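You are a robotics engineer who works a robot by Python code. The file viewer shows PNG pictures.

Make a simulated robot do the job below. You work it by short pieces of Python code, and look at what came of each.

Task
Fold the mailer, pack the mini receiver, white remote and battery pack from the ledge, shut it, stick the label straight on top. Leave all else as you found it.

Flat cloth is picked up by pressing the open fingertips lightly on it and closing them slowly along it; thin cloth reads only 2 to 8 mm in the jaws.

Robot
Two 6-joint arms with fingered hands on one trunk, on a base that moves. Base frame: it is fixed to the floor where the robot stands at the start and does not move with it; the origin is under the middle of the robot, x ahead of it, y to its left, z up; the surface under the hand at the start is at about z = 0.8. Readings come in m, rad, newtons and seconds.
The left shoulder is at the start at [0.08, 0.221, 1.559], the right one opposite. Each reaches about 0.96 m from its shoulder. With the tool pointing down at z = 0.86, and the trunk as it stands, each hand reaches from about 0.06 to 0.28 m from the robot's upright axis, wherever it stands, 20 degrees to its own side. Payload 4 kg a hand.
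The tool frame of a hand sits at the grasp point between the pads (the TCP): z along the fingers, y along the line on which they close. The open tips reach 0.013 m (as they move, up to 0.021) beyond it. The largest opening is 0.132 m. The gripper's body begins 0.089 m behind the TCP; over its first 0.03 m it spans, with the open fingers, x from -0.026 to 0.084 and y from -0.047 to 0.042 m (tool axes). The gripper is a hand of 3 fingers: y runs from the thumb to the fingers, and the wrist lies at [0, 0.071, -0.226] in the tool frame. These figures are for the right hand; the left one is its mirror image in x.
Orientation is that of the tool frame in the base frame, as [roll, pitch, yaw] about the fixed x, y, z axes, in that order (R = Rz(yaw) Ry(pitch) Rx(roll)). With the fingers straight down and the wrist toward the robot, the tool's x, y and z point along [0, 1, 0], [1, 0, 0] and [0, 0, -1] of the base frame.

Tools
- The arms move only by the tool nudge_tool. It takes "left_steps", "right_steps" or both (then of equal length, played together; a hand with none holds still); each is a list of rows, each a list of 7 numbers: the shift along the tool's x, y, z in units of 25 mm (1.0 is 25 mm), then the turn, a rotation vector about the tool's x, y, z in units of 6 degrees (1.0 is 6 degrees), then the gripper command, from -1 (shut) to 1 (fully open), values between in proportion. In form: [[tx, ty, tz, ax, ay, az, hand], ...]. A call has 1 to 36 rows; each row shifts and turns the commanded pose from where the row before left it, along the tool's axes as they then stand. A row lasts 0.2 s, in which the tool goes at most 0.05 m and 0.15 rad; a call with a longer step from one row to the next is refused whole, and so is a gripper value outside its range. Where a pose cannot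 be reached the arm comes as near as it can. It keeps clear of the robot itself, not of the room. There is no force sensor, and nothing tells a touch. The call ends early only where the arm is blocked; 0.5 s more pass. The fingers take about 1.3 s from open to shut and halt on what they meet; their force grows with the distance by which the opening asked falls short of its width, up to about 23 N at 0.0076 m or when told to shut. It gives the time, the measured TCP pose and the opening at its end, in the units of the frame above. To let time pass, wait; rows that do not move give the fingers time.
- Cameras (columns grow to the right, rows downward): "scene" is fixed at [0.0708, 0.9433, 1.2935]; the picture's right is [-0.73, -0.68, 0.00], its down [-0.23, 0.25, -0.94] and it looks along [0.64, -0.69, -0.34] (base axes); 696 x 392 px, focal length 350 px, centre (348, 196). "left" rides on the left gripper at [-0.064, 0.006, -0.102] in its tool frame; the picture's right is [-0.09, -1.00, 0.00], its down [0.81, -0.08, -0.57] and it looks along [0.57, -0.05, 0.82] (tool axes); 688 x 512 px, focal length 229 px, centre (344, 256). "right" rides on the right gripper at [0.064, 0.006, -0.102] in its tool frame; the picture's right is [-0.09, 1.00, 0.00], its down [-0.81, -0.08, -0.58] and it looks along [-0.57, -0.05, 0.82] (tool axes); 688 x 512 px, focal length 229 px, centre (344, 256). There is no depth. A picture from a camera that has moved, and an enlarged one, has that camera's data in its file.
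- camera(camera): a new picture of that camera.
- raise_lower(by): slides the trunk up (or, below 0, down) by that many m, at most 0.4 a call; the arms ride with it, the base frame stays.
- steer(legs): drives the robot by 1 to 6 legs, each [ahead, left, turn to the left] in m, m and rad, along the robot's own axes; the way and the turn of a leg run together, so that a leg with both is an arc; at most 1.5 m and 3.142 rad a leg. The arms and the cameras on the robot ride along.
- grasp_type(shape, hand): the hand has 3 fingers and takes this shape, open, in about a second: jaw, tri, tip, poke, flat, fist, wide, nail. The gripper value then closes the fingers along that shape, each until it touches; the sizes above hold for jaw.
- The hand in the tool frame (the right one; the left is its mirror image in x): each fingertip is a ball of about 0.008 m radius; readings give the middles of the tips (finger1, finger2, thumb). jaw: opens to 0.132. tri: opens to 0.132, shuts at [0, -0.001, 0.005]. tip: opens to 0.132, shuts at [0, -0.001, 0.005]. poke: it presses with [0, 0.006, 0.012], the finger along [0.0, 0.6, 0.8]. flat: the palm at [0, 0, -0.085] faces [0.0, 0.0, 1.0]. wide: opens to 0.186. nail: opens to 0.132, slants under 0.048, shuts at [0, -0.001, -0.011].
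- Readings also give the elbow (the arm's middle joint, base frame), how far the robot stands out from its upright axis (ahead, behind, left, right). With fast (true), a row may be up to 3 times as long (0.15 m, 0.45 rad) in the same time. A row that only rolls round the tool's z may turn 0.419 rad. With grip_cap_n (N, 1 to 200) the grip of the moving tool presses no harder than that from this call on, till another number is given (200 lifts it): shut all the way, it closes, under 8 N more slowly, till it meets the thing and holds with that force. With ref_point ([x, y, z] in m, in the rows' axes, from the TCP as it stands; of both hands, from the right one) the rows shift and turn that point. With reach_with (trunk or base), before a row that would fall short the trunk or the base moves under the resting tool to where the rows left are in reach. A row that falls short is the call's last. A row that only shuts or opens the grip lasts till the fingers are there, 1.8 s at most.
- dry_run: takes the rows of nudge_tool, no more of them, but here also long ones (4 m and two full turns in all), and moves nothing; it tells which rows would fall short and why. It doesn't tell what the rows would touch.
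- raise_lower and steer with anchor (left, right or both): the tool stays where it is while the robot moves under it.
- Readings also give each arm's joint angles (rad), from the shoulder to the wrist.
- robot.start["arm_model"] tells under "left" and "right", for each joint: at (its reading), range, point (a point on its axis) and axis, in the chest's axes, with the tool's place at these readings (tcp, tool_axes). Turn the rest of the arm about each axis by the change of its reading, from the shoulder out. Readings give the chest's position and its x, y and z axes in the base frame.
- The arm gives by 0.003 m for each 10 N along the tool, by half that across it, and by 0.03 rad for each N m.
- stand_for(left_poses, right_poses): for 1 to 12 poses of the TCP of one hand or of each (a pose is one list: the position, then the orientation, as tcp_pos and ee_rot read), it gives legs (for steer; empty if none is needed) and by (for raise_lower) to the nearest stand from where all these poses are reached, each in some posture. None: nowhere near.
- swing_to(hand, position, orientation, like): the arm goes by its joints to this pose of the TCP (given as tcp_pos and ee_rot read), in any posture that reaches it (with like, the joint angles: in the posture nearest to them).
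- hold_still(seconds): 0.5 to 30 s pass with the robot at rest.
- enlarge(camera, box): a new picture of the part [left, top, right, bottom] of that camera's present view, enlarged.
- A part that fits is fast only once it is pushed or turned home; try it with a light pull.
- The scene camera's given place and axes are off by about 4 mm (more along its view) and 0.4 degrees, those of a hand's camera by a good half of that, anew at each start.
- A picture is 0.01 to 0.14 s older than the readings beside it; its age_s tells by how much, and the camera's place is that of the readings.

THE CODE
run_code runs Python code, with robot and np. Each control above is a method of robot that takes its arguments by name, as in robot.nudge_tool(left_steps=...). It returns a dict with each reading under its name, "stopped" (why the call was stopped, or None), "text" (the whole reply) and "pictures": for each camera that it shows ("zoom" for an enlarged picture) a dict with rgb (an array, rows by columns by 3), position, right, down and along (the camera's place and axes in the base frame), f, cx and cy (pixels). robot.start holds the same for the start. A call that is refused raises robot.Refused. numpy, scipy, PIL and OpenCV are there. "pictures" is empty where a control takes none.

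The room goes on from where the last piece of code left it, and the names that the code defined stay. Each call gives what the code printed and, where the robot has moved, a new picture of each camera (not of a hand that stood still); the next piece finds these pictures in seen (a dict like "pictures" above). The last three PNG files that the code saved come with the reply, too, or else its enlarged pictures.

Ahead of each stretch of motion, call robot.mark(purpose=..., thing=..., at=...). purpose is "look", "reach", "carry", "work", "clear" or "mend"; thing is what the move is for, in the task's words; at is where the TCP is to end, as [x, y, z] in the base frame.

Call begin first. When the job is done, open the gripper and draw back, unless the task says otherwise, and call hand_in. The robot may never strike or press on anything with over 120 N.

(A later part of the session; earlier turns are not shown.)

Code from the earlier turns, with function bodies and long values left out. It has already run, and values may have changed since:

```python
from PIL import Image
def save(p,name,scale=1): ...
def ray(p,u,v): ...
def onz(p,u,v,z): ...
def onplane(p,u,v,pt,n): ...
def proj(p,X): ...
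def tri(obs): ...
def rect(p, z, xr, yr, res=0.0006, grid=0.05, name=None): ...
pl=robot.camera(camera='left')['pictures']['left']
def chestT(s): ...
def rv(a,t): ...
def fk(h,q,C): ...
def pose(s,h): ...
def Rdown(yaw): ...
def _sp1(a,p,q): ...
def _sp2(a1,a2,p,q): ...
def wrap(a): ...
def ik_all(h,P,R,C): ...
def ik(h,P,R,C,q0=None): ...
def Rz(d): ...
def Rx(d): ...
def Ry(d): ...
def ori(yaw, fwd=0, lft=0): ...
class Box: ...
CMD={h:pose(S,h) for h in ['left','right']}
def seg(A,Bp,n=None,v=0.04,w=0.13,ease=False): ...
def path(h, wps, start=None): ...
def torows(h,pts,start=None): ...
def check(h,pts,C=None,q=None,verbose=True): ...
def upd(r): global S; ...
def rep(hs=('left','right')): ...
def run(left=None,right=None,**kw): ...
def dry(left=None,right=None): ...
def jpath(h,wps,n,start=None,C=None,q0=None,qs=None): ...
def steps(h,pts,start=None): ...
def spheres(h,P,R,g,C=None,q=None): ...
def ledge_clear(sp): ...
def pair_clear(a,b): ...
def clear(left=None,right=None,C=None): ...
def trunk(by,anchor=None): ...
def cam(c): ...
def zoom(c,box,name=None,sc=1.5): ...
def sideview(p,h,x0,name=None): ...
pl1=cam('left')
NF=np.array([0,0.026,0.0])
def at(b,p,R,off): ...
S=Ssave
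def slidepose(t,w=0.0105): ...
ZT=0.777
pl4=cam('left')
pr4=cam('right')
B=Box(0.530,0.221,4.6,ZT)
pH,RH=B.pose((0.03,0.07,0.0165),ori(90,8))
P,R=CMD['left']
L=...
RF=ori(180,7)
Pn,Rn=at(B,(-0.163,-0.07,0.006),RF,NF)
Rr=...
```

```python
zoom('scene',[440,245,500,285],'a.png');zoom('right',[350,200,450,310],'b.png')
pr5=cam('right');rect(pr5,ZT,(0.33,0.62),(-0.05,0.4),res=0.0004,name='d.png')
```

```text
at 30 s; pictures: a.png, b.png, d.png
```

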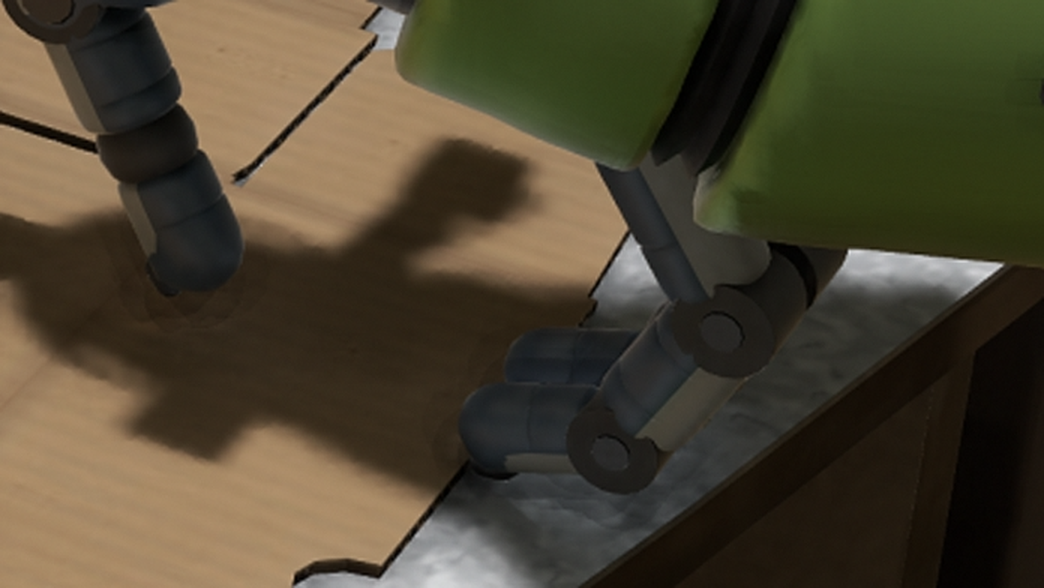

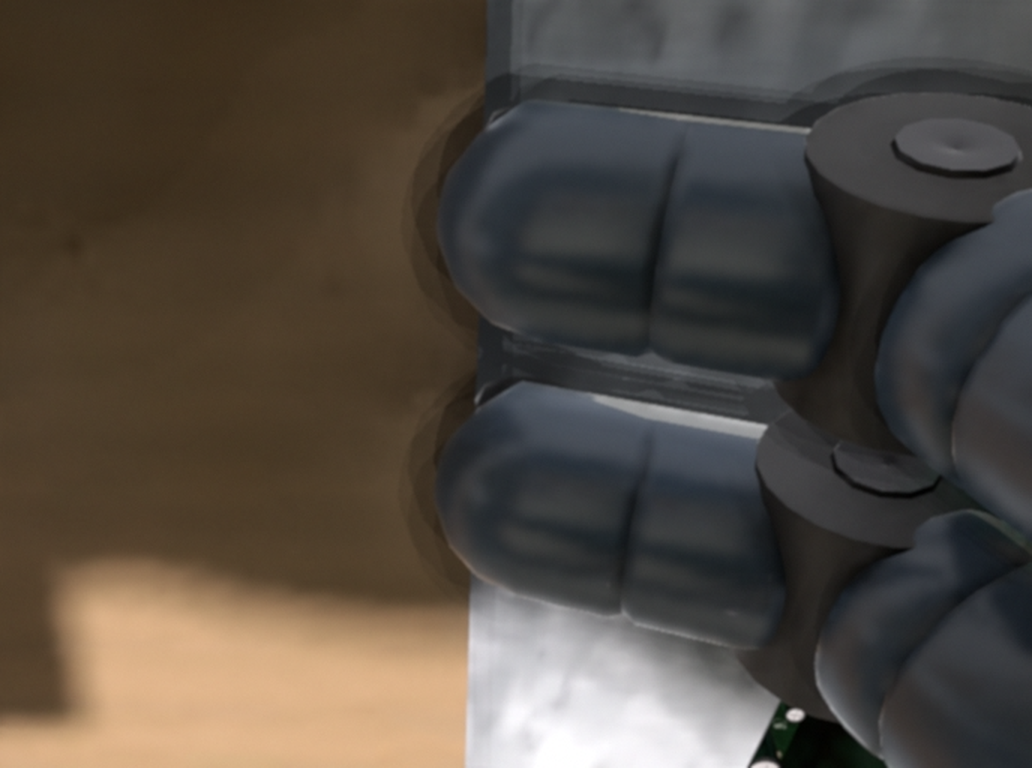

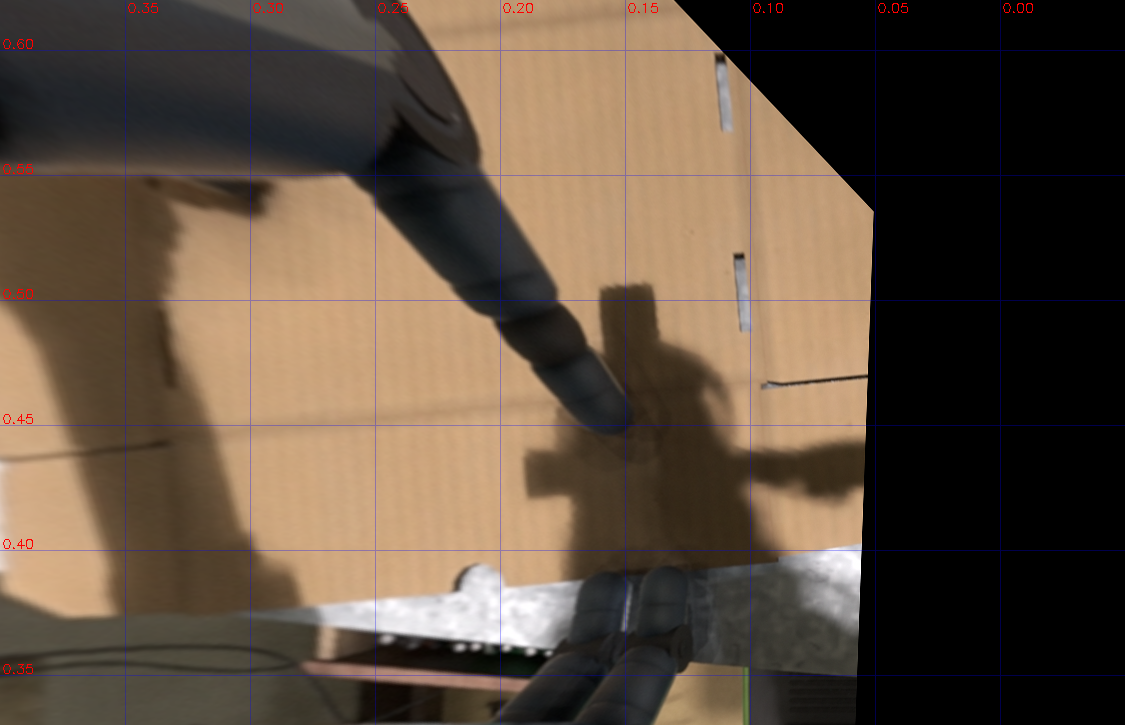

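```python
B=Box(0.5315,0.2225,5.7,ZT)
pH,RH=B.pose((0.04,0.028,0.0085),ori(90,6,0.5))
P,R=CMD['left']
L=path('left',[(P+[0,0,0.013],R,0.0,dict(n=1)),(pH+[0,0,0.02],RH,0.132,dict(n=7)),(pH,RH,0.132,dict(n=3))]);check('left',L);clear(L)
robot.mark(purpose='mend',thing='mailer',at=[float(x) for x in pH])
run(L)
print(B.inv(CMD['right'][0]+CMD['right'][1]@NF))
robot.mark(purpose='work',thing='mailer front wall',at=[float(x) for x in CMD['right'][0]+B.R@[0.005,0,0]])
run(right=path('right',[(CMD['right'][0]+B.R@[0.005,0,-0.0005],None,0.046,dict(n=3))]));print(S['right_fingertips'])
zoom('scene',[440,245,500,285],'a.png');zoom('right',[350,200,450,310],'b.png')
```

```text
left rows 11 min margin 0.21 at 0 max dq 0.02 q end [ 0.21  0.25  0.    1.5   0.7  -1.7   1.53]
clear ledgeL,ledgeR,pair,zL,zR [0.158 0.332 0.027 0.772 0.759] at [ 7  0 10 10  0]
left P [0.5688 0.2526 0.791 ] err mm [ 0.3 -1.7  5.5] rot deg [0.  0.1 0.1] w 0.1307
[-0.148  -0.0685 -0.0045]
right P [0.4211 0.142  0.7781] err mm [-0.7 -0.2  2.9] rot deg [-0.1 -0.   0.3] w 0.0472
[[0.0115, 0.0324, -0.0109], [-0.0122, 0.033, -0.011], [-0.0009, -0.0322, -0.0125]]
at 34 s; pictures: scene, right, left, a.png, b.png
```

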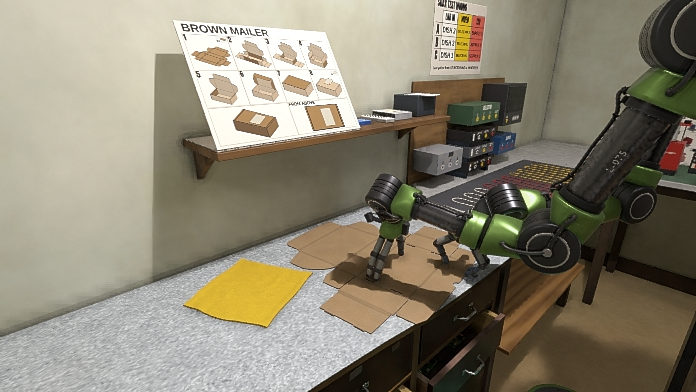

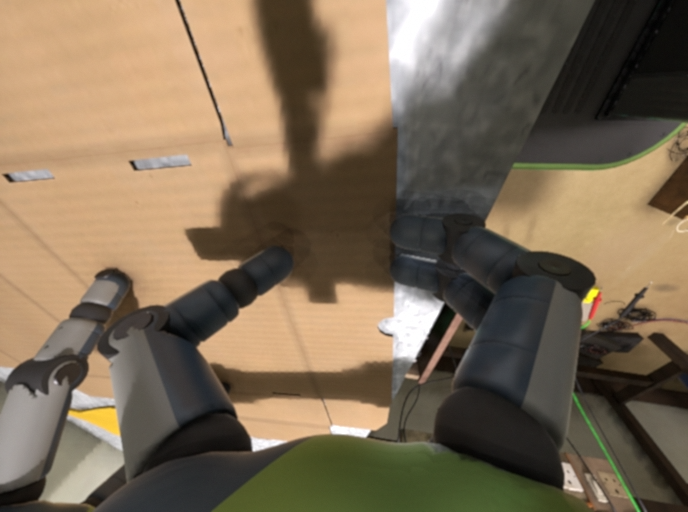

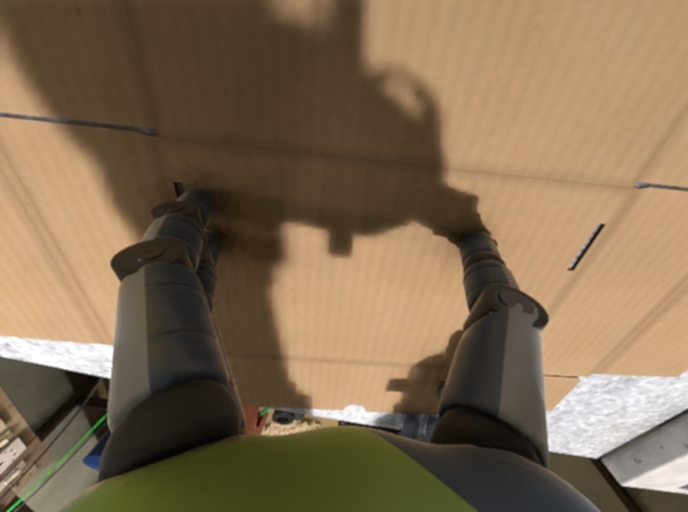

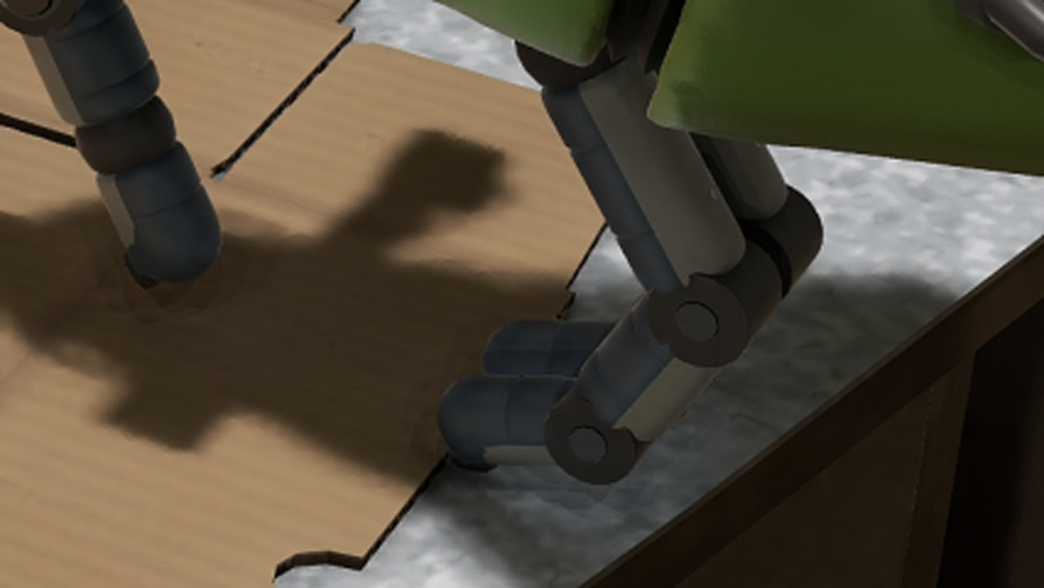

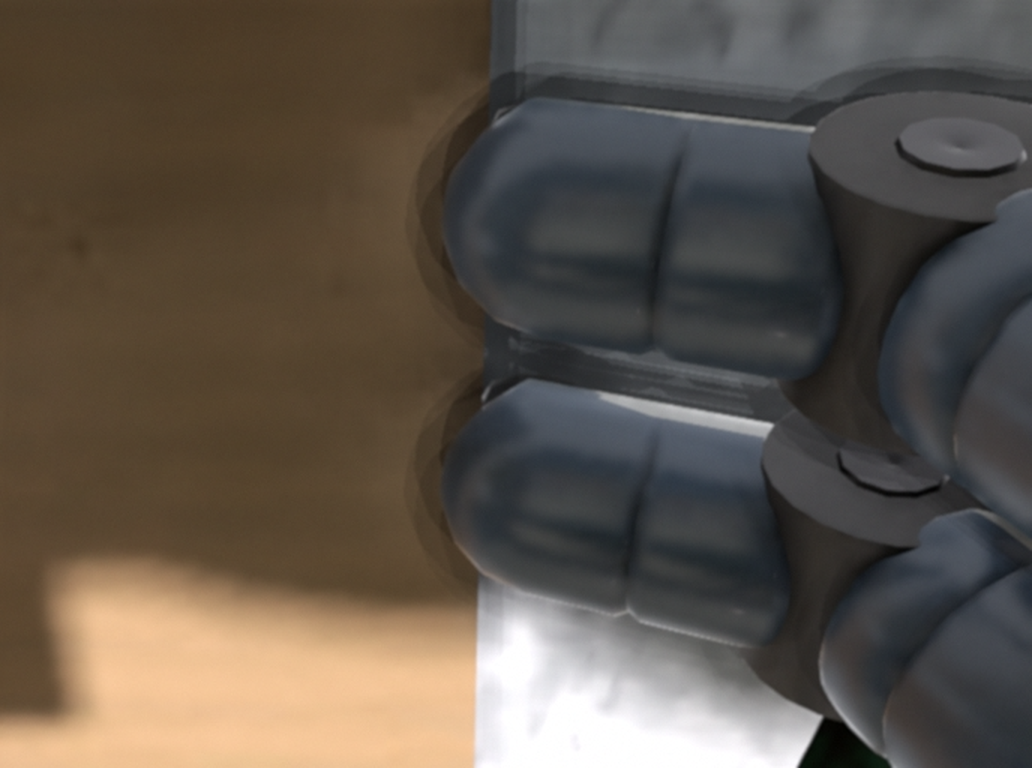

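```python
pl5=cam('left');pr6=cam('right')
P,R=CMD['right']
robot.mark(purpose='work',thing='mailer front wall',at=[float(x) for x in P+B.R@[0.004,0,0.014]])
run(right=path('right',[(P+B.R@[0.002,0,0.006],None,0.046,dict(n=2)),(P+B.R@[0.004,0,0.014],None,0.046,dict(n=3))]));print(S['right_fingertips']);rep()
zoom('scene',[440,245,500,285],'a.png');zoom('right',[350,200,450,310],'b.png')
```

```text
right P [0.4256 0.1426 0.7904] err mm [-0.2  0.   1.2] rot deg [-0.  -0.1  0.1] w 0.0459
[[0.0123, 0.0313, -0.011], [-0.0117, 0.0315, -0.0114], [-0.0009, -0.0322, -0.0125]]
left P [0.5686 0.2532 0.7905] err mm [ 0.1 -1.1  5. ] rot deg [ 0.1 -0.   0.2] w 0.1306
right P [0.4256 0.1426 0.7904] err mm [-0.2  0.   1.2] rot deg [-0.  -0.1  0.1] w 0.0459
at 36 s; pictures: scene, right, a.png, b.png
```

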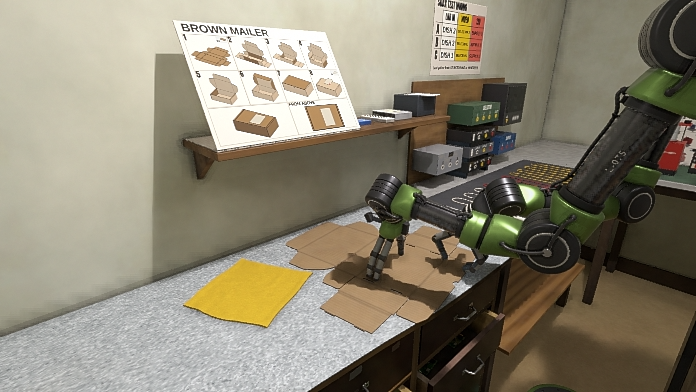

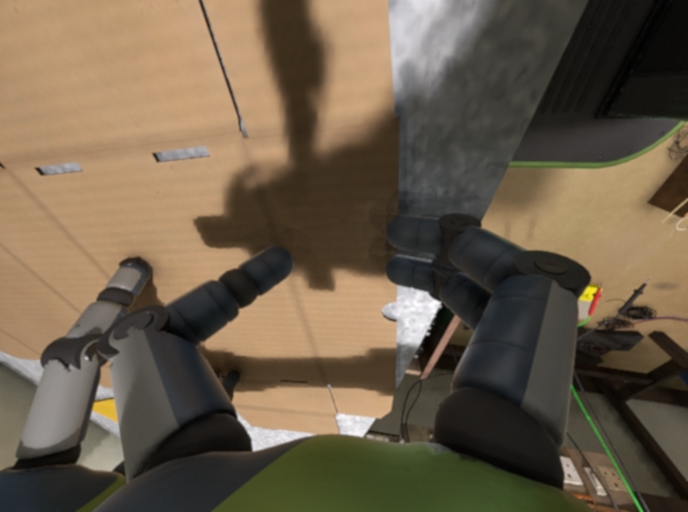

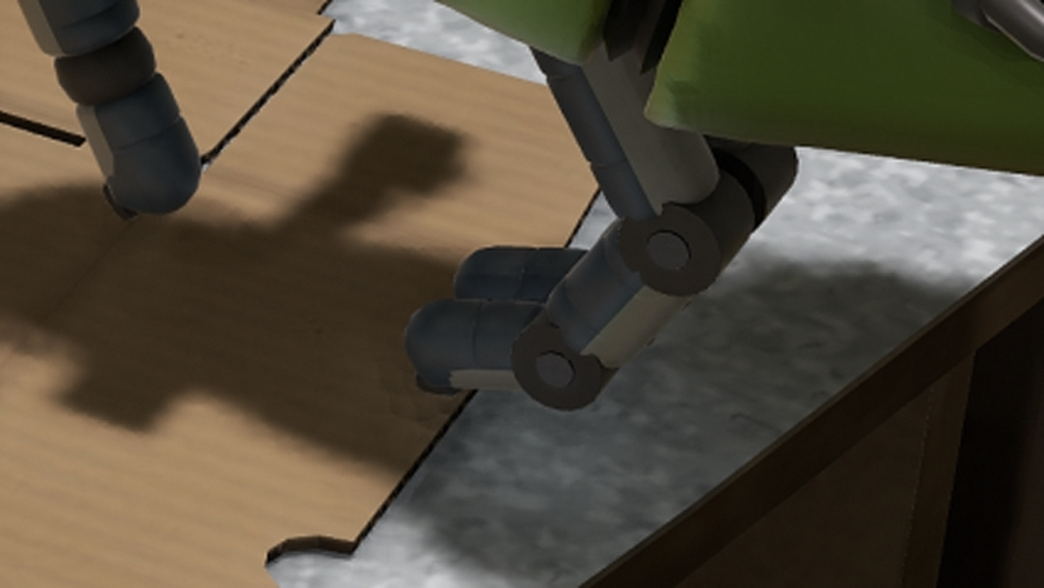

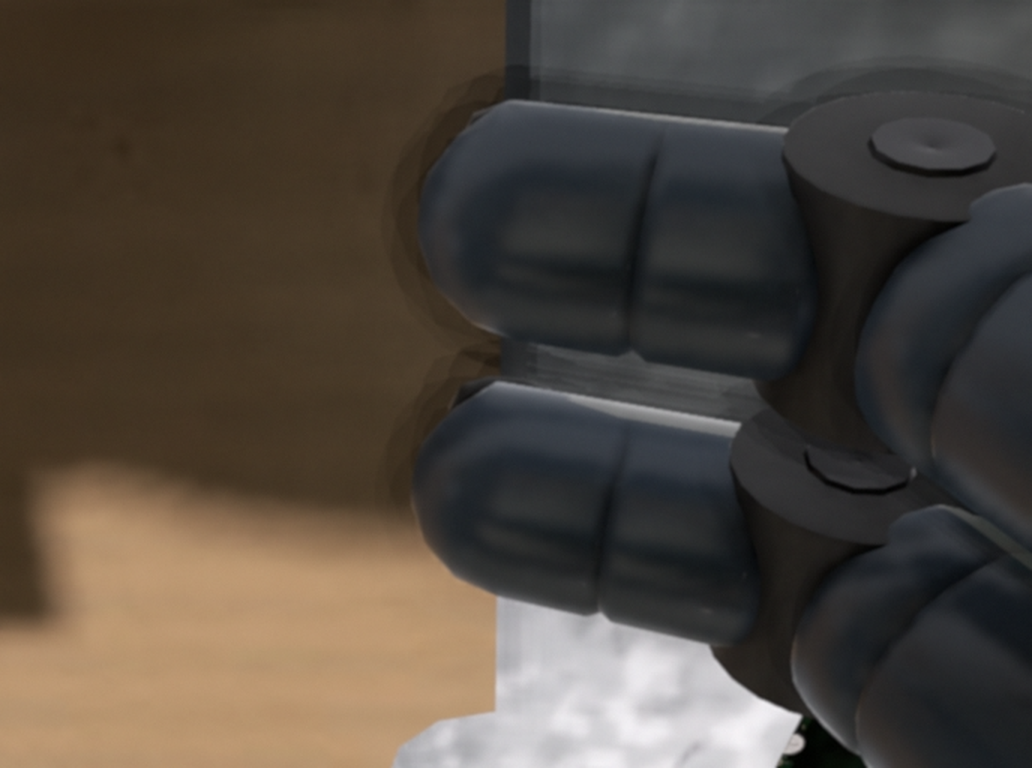

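```python
zoom('scene',[375,285,455,335],'a.png');pl6=cam('left');pr7=cam('right')
Image.fromarray(np.vstack([np.asarray(pl5['rgb'])[300:450],np.asarray(pl6['rgb'])[300:450]]).astype('uint8')).resize((1376,600),Image.LANCZOS).save('b.png')
Image.fromarray(np.vstack([rect(p,ZT,(0.35,0.53),(0.0,0.42),res=0.0004) for p in (pr6,pr7)])).save('c.png')
```

```text
at 36 s; pictures: a.png, b.png, c.png
```

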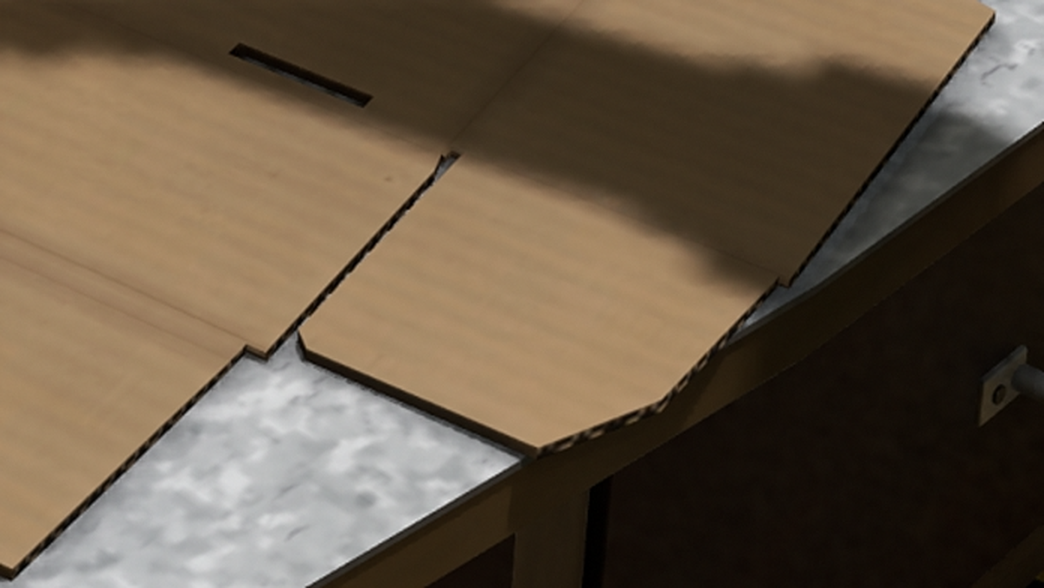

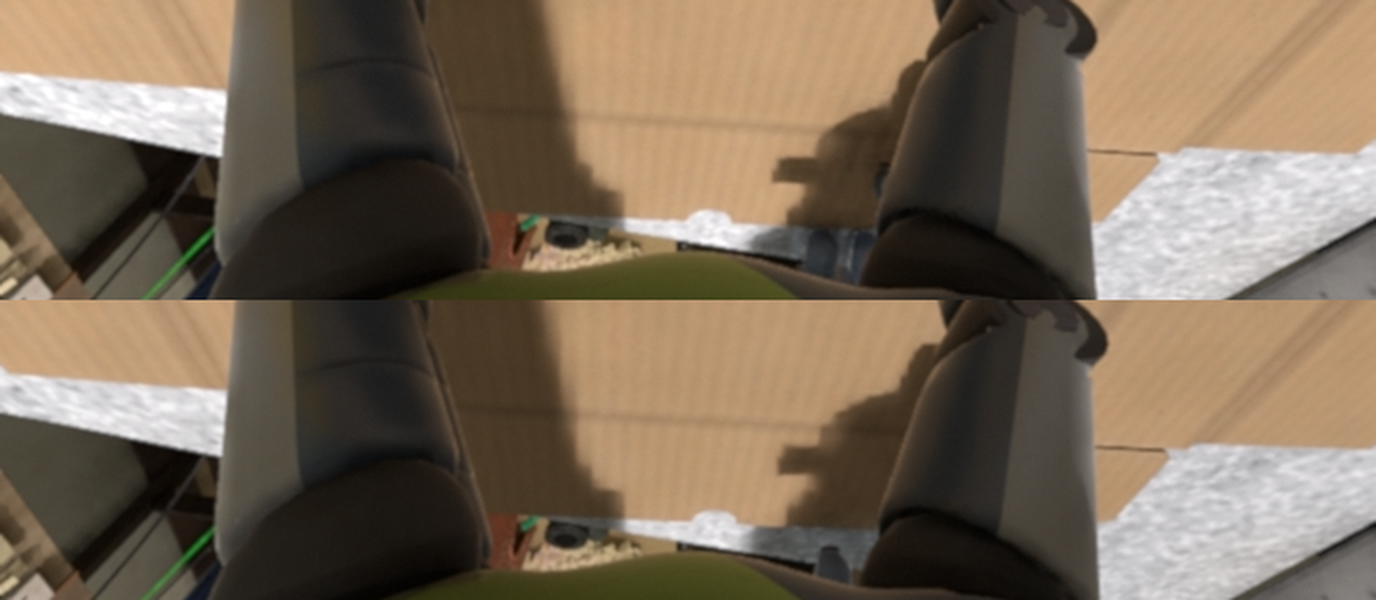

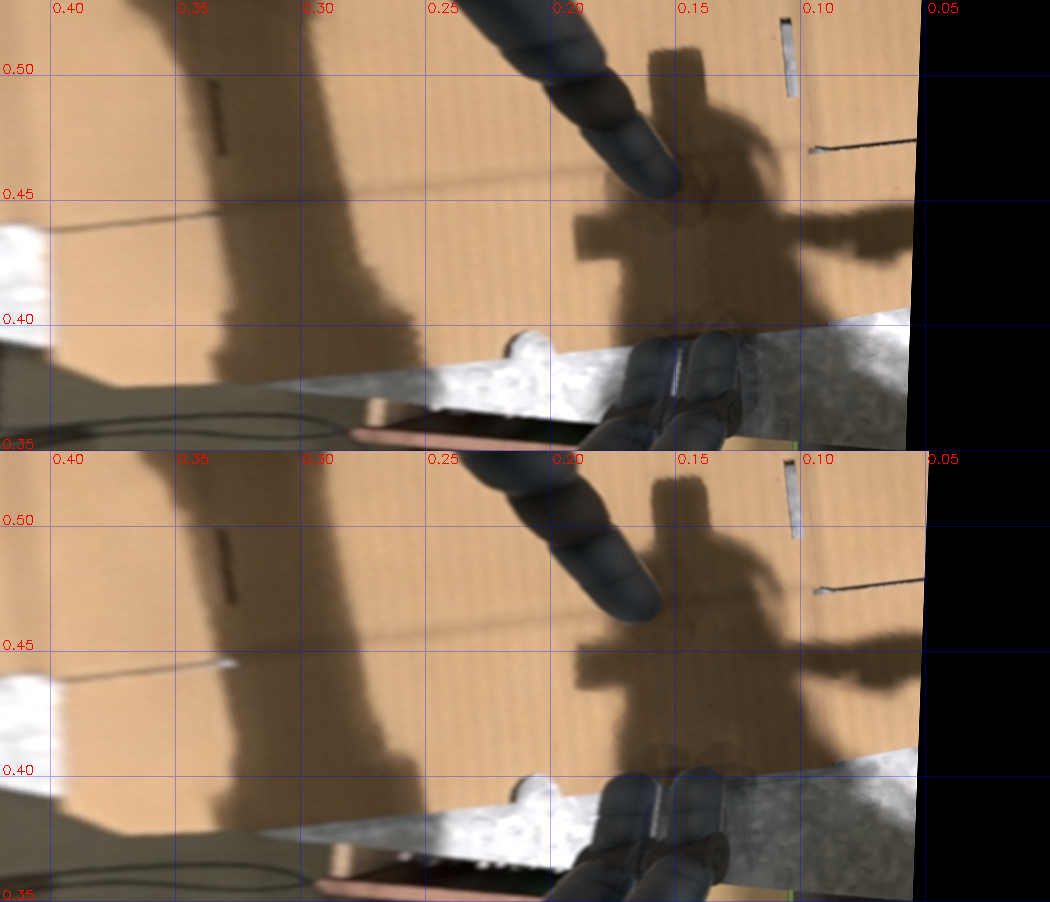

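```python
Bn=Box(0.537,0.2215,7.3,ZT);B1=Box(0.478,0.215,0,ZT)
rel=Bn.inv(CMD['left'][0]+[0,0,0.0025]);relR=Bn.R.T@CMD['left'][1]@rv([1,0,0],0);relR=Rx(0.7)@relR;print(rel)
L=path('left',[(*Bn.pose(rel,relR),0.132,dict(n=2)),(*B1.pose(rel,relR),0.132,dict(n=3)),(None,None,None,dict(n=1))])
TF=np.array([0,0.031,-0.011])
RF=ori(180,28)
Pn,Rn=at(B1,(-0.172,-0.08,0.012),RF,TF)
Rr=path('right',[(CMD['right'][0]+[-0.02,0,0.012],CMD['right'][1],0.046,dict(n=2)),(Pn,Rn,0.046,dict(n=6))])
check('left',L);check('right',Rr);clear(L,Rr)
R2=Rr+path('right',[(*at(B1,(-0.165,-0.08,-0.016),RF,TF),0.046),(*at(B1,(-0.143,-0.08,-0.014),RF,TF),0.046)],start=Rr[-1])
check('right',R2);dry(L+[L[-1]]*(len(R2)-len(L)),R2)
```

```text
[0.0354 0.0286 0.011 ]
left rows 6 min margin 0.19 at 4 max dq 0.06 q end [ 0.21  0.12  0.    1.68  0.7  -1.82  1.47]
right rows 8 min margin 0.56 at 7 max dq 0.09 q end [-1.31 -0.04  0.    1.71 -1.15 -1.37 -1.76]
clear ledgeL,ledgeR,pair,zL,zR [ 0.164  0.323 -0.009  0.773  0.767] at [1 0 7 0 7]
right rows 10 min margin 0.56 at 7 max dq 0.09 q end [-1.24 -0.01  0.    1.61 -1.16 -1.27 -1.72]
every row is in reach
left fingertips at the last pose, as now bent (base frame): [[0.527, 0.317, 0.786], [0.504, 0.319, 0.783], [0.511, 0.169, 0.784]]
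right fingertips at the last pose, as now bent (base frame): [[0.337, 0.123, 0.764], [0.337, 0.147, 0.764], [0.392, 0.135, 0.795]]
at 36 s; pictures: scene
```

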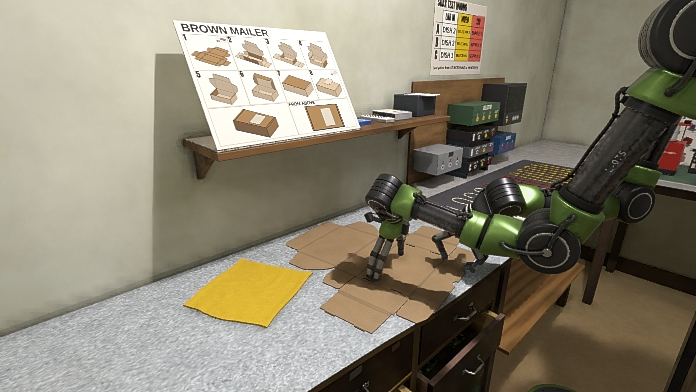

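```python
RF=Rz(14)@ori(180,27)
Pn,Rn=at(B1,(-0.172,-0.085,0.012),RF,TF)
Rr=path('right',[(CMD['right'][0]+[-0.02,0,0.012],CMD['right'][1],0.046,dict(n=2)),(Pn,Rn,0.046,dict(n=6))])
check('right',Rr);o=clear(L,Rr)
if o[:,2].min()>0.005:
    robot.mark(purpose='work',thing='mailer',at=[float(x) for x in L[-1][0]])
    run(L,Rr)
    pl7=cam('left');pr8=cam('right')
    Image.fromarray(np.vstack([rect(p,ZT,(0.28,0.60),(-0.1,0.5),res=0.0006) for p in (pl7,pr8)])).save('c.png')
```

```text
right rows 8 min margin 0.60 at 7 max dq 0.08 q end [-1.26 -0.13  0.    1.81 -1.06 -1.12 -1.91]
clear ledgeL,ledgeR,pair,zL,zR [0.164 0.323 0.025 0.773 0.767] at [1 0 3 0 7]
left P [0.5135 0.2421 0.7918] err mm [ 0.1 -1.5  3.8] rot deg [-0.3 -0.   0.2] w 0.1311
right P [0.3372 0.1378 0.7943] err mm [-0.4 -0.1  1. ] rot deg [ 0.  -0.1 -0. ] w 0.046
at 38 s; pictures: scene, right, left, c.png
```

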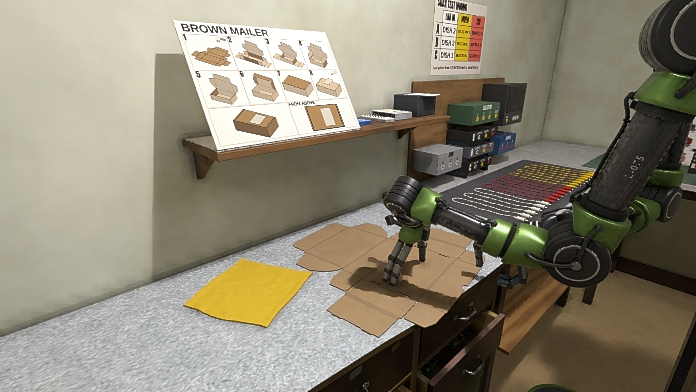

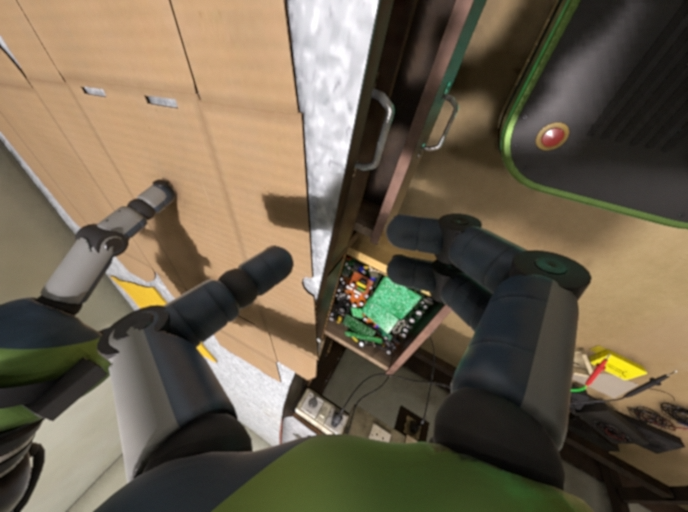

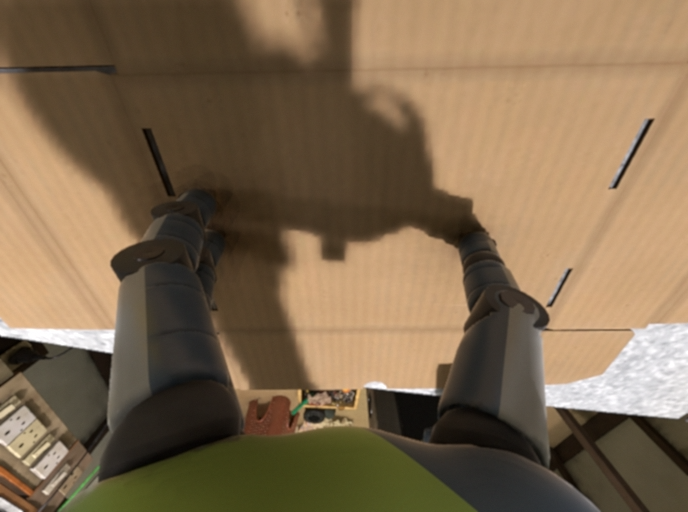

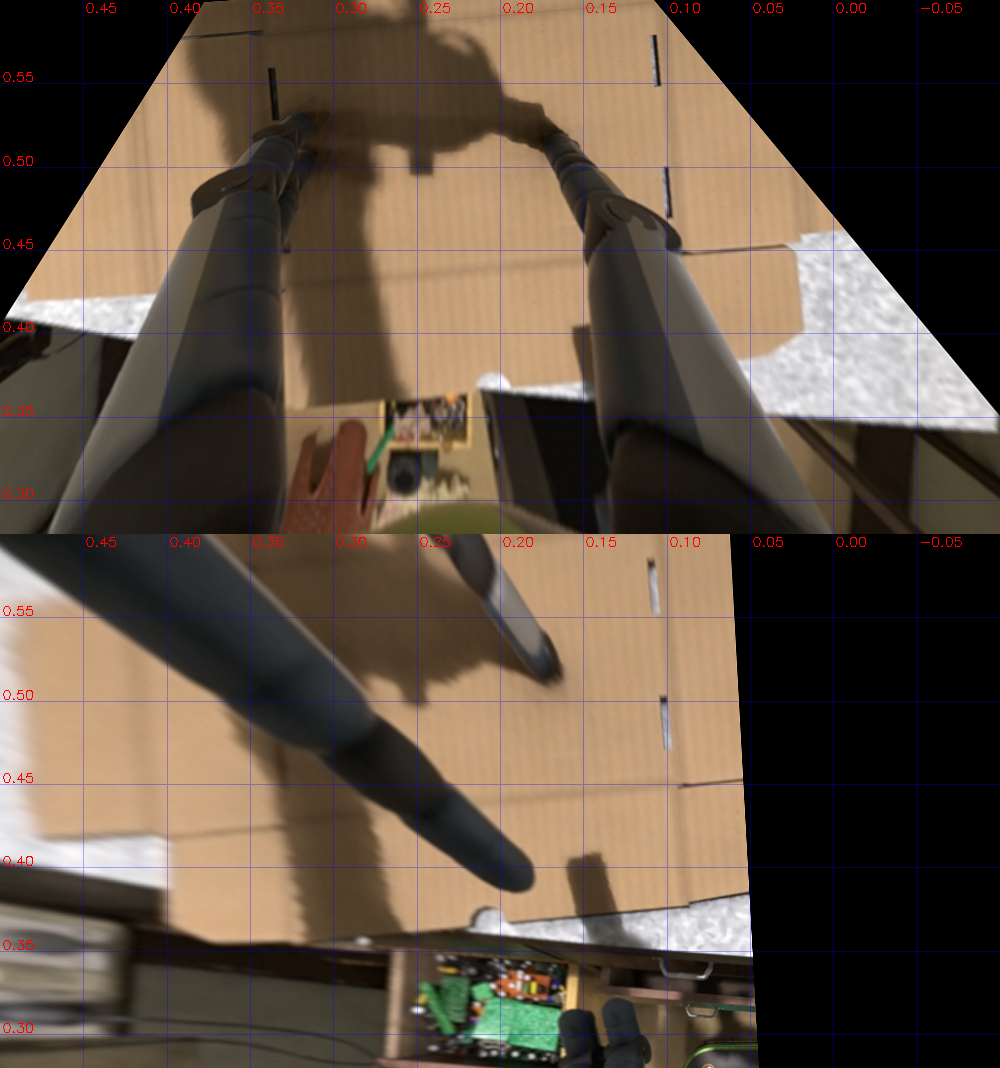

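```python
B=Box(0.514,0.2185,5.2,ZT)
C=chestT(S)
for yz in [0,-15,-30]:
  for tl in [15,27]:
    R=Rz(yz)@ori(180,tl);o=[]
    for p in [(-0.17,0.10,0.01),(-0.142,0.10,-0.014),(-0.125,0.10,0.04),(-0.085,0.10,0.062),(-0.05,0.10,0.055)]:
        P,Rw=at(B,p,R,TF);o.append('%.2f'%ik('left',P,Rw,C)[1])
    print(yz,tl,o,ik('left',P,Rw,C)[0].round(2))
Rh=Rz(-15)@ori(180,27)
for yaw,f,l in [(200,10,0),(200,10,10),(90,8,0),(-90,8,0),(-60,8,0),(0,10,0),(140,5,5)]:
    P,R=B.pose((0.02,-0.05,0.014),ori(yaw,f,l));q,m=ik('right',P,R,C)
    print(yaw,f,l,'m %.2f'%m,q.round(2),[round(pair_clear(spheres('right',P,R,0.05,C,q),spheres('left',*at(B,p,Rh,TF),0.07,C)),3) for p in [(-0.142,0.10,-0.014),(-0.05,0.10,0.055)]])
```

```text
0 15 ['0.36', '0.31', '0.21', '0.13', '0.10'] [ 0.29 -0.21  0.    2.08  0.2  -0.93  2.91]
0 27 ['0.41', '0.52', '0.37', '0.29', '0.23'] [ 0.32 -0.33  0.    2.1   0.35 -0.65  2.77]
-15 15 ['0.40', '0.52', '0.39', '0.41', '0.46'] [ 0.36 -0.19  0.    2.06  0.5  -1.04  2.54]
-15 27 ['0.43', '0.54', '0.40', '0.41', '0.49'] [ 0.44 -0.29  0.    2.07  0.77 -0.86  2.31]
-30 15 ['0.43', '0.55', '0.42', '0.45', '0.55'] [ 0.42 -0.15  0.    2.02  0.72 -1.22  2.27]
-30 27 ['0.48', '0.59', '0.45', '0.46', '0.55'] [ 0.52 -0.22  0.    2.02  0.98 -1.13  2.06]
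200 10 0 m 0.30 [-0.78  0.35  0.    1.34 -0.38 -0.9  -2.7 ] [np.float64(0.124), np.float64(0.08)]
200 10 10 m 0.24 [-0.72  0.28  0.    1.41 -0.2  -0.78 -2.76] [np.float64(0.126), np.float64(0.101)]
90 8 0 m 0.08 [-0.83  0.78  0.    0.64 -0.6  -1.81 -0.82] [np.float64(0.108), np.float64(0.028)]
-90 8 0 m 0.45 [-0.63  0.45  0.    1.22  0.56 -1.22  1.99] [np.float64(0.116), np.float64(0.076)]
-60 8 0 m 0.31 [-0.61  0.56  0.    1.05  0.63 -1.51  1.52] [np.float64(0.108), np.float64(0.08)]
0 10 0 m 0.08 [-0.68  0.8   0.    0.64  0.3  -1.88  0.61] [np.float64(0.111), np.float64(0.038)]
140 5 5 m 0.35 [-0.82  0.52  0.    1.1  -0.69 -1.42 -1.64] [np.float64(0.108), np.float64(0.051)]
at 38 s; pictures: none, as the robot has not moved
```

```python
RLh=Rz(-10)@ori(180,27)
Pl,Rl=at(B,(-0.172,0.098,0.004),RLh,TF)
pH,RH=B.pose((0.04,-0.035,0.010),ori(-90,5,-1))
P,R=CMD['left']
L=path('left',[(P+[-0.004,0.004,0.025],R,0.132,dict(n=2))])
L+=jpath('left',[(np.array([0.43,0.31,0.84]),ori(130,20),0.09),(Pl,Rl,0.046)],22,start=L[-1])
Rr=jpath('right',[([0.42,0.03,0.87],ori(100,35),0.08),([0.50,0.08,0.87],ori(-10,30),0.11),(pH+[0,-0.005,0.03],RH,0.132)],33,qs=[None,[-0.6,0.4,0,1.2,0.3,-1.4,0.6],[-0.6,0.45,0,1.2,0.56,-1.2,2]])
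Rr+=path('right',[(pH,RH,0.132,dict(n=3))],start=Rr[-1])
check('left',L);check('right',Rr);o=clear(L,Rr);print(steps('left',L),steps('right',Rr));print(o[:,2].round(2));print(o[:,4].round(3))
dry(L+[L[-1]]*(len(Rr)-len(L)),Rr)
```

```text
left rows 24 min margin 0.12 at 1 max dq 0.08 q end [ 0.63 -0.62  0.    2.13  1.04 -0.77  1.93]
right rows 36 min margin -0.05 at 21 max dq 0.15 q end [-0.63  0.57  0.    1.02  0.58 -1.19  1.97]
clear ledgeL,ledgeR,pair,zL,zR [0.204 0.137 0.027 0.759 0.767] at [ 1 32  0 23  0]
(np.float64(0.016192609910618445), np.float64(0.08994892796094255)) (np.float64(0.024865310468142627), np.float64(0.24447130821025637))
[0.03 0.03 0.03 0.03 0.04 0.05 0.06 0.08 0.09 0.1  0.12 0.13 0.15 0.16 0.16 0.14 0.14 0.13 0.13 0.14 0.15 0.16 0.17 0.17 0.16 0.14 0.13 0.13 0.13 0.13 0.14
 0.14 0.14 0.14 0.14 0.14]
[0.767 0.77  0.774 0.78  0.788 0.797 0.808 0.82  0.834 0.851 0.866 0.872 0.867 0.859 0.85  0.84  0.832 0.826 0.822 0.821 0.823 0.826 0.828 0.828 0.826 0.822
 0.818 0.813 0.809 0.806 0.804 0.803 0.803 0.793 0.783 0.773]
left hand would fall short: row 17, 18, 19, 20, 21, 22, 23, 24, 25, 26, 27, 28, 29, 30, 31, 32, 33, 34, 35, 36 (row 17: the arm would meet the robot's body; short by 0.005 m and 0.052 rad; the last pose is in reach with the trunk moved by 0.2 m; with reach_with the robot looks for a place from which the rows are in reach)
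right hand would fall short: row 11, 12, 13, 14, 15, 16, 17, 18, 19, 20, 21, 22, 23, 24, 25, 26 (row 11: joint 5 at its end (1 is at the shoulder); short by 0.016 m and 0.14 rad; another posture of the arm reaches the last pose; with reach_with the robot looks for a place from which the rows are in reach)
left fingertips at the last pose, as now bent (base frame): [[0.304, 0.315, 0.747], [0.302, 0.292, 0.747], [0.434, 0.292, 0.816]]
right fingertips at the last pose, as now bent (base frame): [[0.572, 0.157, 0.802], [0.548, 0.155, 0.8], [0.555, 0.219, 0.801]]
at 38 s; pictures: scene
```

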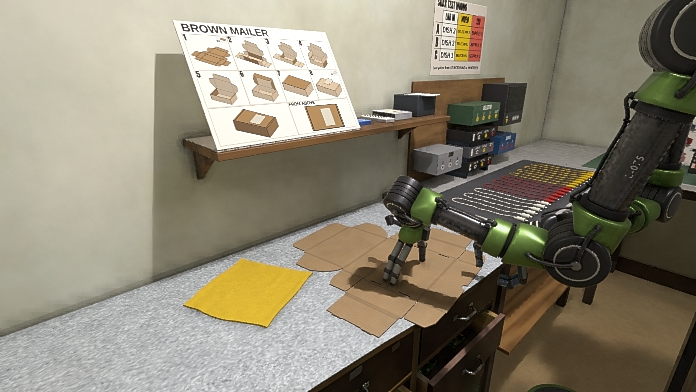

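```python
def dryt(left=None,right=None):
    r=robot.dry_run(**{h+'_steps':torows(h,p) for h,p in (('left',left),('right',right)) if p});return ' | '.join(l for l in r['text'].split('\n') if 'fingertips' not in l)
for yz,tl in [(0,27),(6,27),(12,27),(0,20),(6,20),(-10,15)]:
    R=Rz(yz)@ori(180,tl);Pl,Rl=at(B,(-0.166,0.098,-0.012),R,TF)
    Lt=[(np.array([0.43,0.31,0.84]),ori(130,20),0.09),(Pl,Rl,0.046)]
    q,m=ik('left',Pl,Rl,chestT(S));P2,R2=at(B,(-0.05,0.098,0.055),R,TF)
    print(yz,tl,q.round(2),'%.2f %.2f'%(m,ik('left',P2,R2,chestT(S))[1]),dryt(Lt)[:200])
```

```text
0 27 [ 0.48 -0.63  0.    2.09  0.87 -0.48  2.17] 0.48 0.22 left hand would fall short: row 2 (row 2: the arm would meet the robot's body; short by 0.063 m and 0.663 rad; the last pose is in reach with the trunk moved by 0.2 m; with reach_with the robot looks 
6 27 [ 0.39 -0.64  0.    2.09  0.56 -0.34  2.53] 0.47 -0.04 left hand would fall short: row 2 (row 2: the arm would meet the robot's body; short by 0.065 m and 0.75 rad; the last pose is in reach with the trunk moved by 0.2 m; with reach_with the robot looks f
12 27 [ 0.29 -0.64  0.    2.09 -0.02 -0.29 -3.12] -0.12 0.03 left hand would fall short: row 2 (row 2: the arm would meet the robot's body; short by 0.067 m and 0.855 rad; no clear posture reaches the last pose from here; it does with the base 0.071 m ahead and
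0 20 [ 0.43 -0.58  0.    2.11  0.55 -0.58  2.49] 0.46 0.13 left hand would fall short: row 2 (row 2: the arm would meet the robot's body; short by 0.061 m and 0.611 rad; the last pose is in reach with the trunk moved by 0.2 m; with reach_with the robot looks 
6 20 [ 0.36 -0.58  0.    2.11  0.3  -0.51  2.79] 0.21 -0.06 left hand would fall short: row 2 (row 2: the arm would meet the robot's body; short by 0.063 m and 0.716 rad; the last pose is in reach with the trunk moved by 0.2 m; with reach_with the robot looks 
-10 15 [ 0.48 -0.52  0.    2.1   0.64 -0.82  2.32] 0.46 0.34 left hand would fall short: row 2 (row 2: the arm would meet the robot's body; short by 0.052 m and 0.419 rad; the last pose is in reach with the trunk moved by 0.15 m; with reach_with the robot looks
at 38 s; pictures: scene
```

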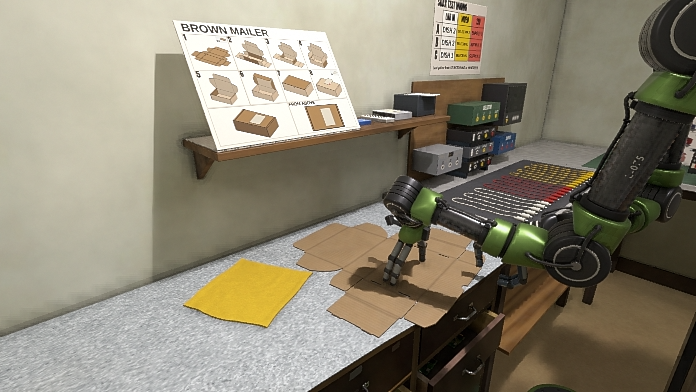

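```python
pr8=cam('right')
Image.fromarray(np.hstack([rect(p,0.0,(-0.7,0.8),(-0.5,1.5),res=0.003,grid=0.2) for p in (pr8,pr6)])).save('a.png')
Image.fromarray(np.hstack([rect(p,0.0,(-0.7,0.8),(-0.5,1.5),res=0.003,grid=0.2) for p in (pl,pl7)])).save('b.png')
zoom('right',[290,0,688,440],'c.png',2)
```

```text
at 38 s; pictures: a.png, b.png, c.png
```

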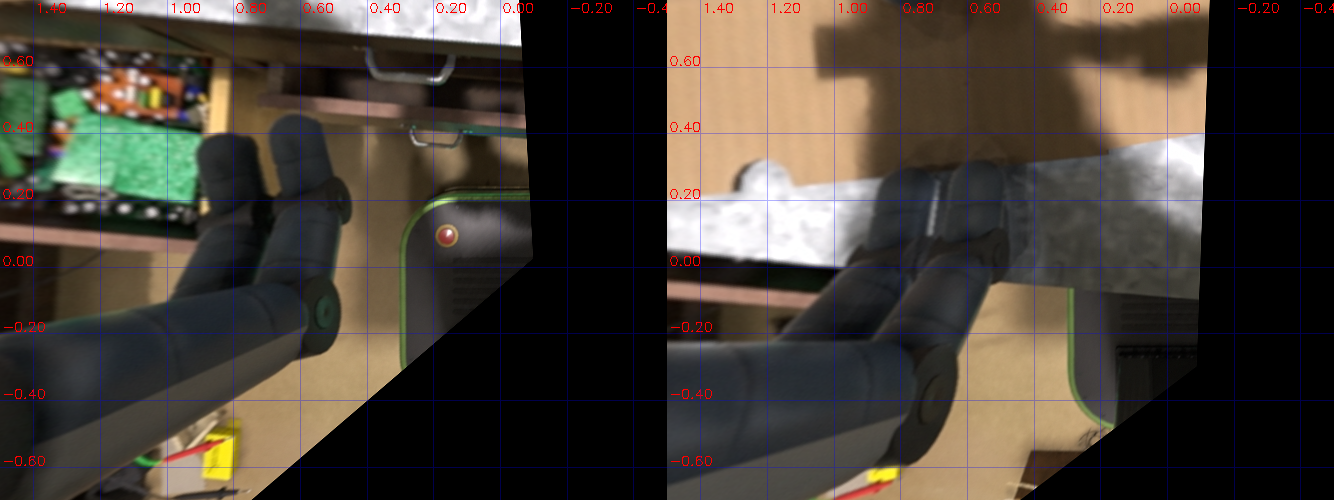

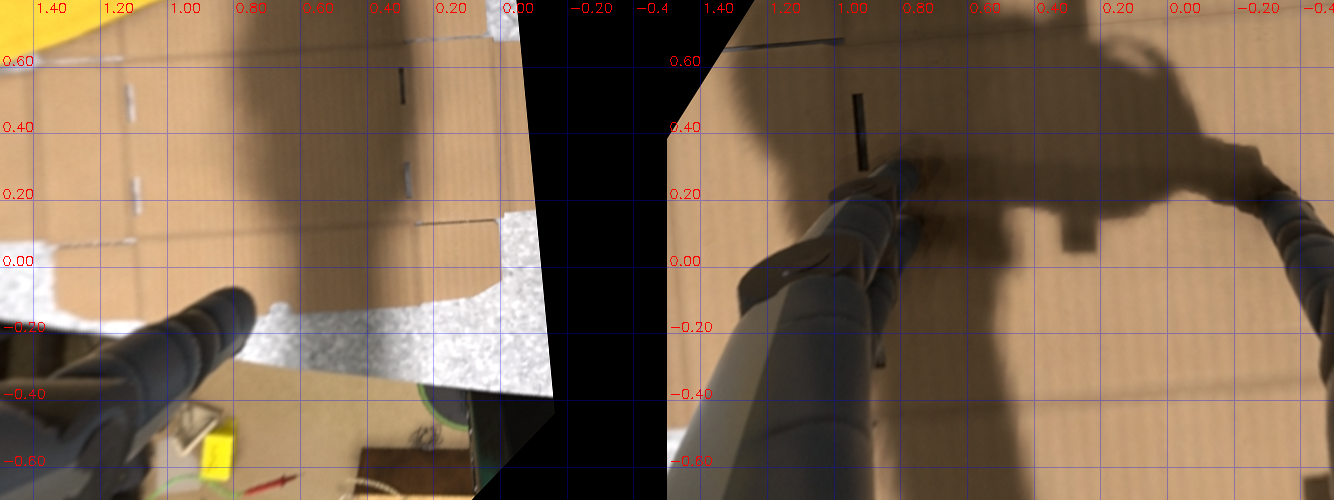

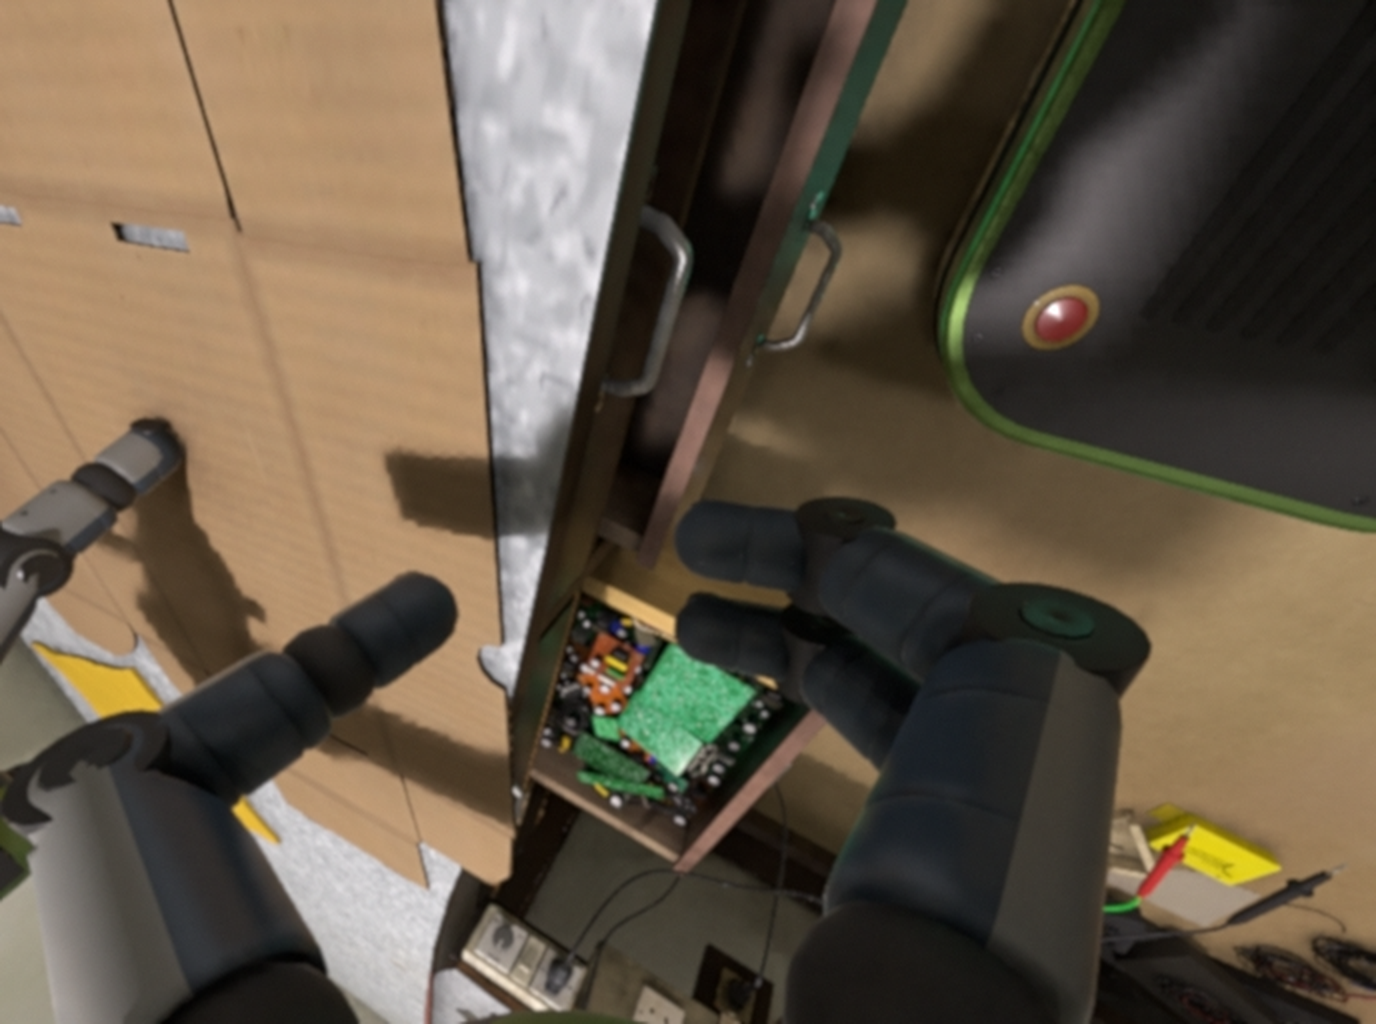

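```python
a=np.asarray(pl['rgb'])[40:260,520:688];b=np.asarray(pl7['rgb'])[350:440,230:400];c=np.asarray(pr6['rgb'])[100:330,560:688];d=np.asarray(pl1['rgb'])[360:440,230:400]
save({'rgb':a},'a.png',4);save({'rgb':np.vstack([b,d])},'b.png',6);save({'rgb':c},'c.png',4)
```

```text
at 38 s; pictures: a.png, b.png, c.png
```

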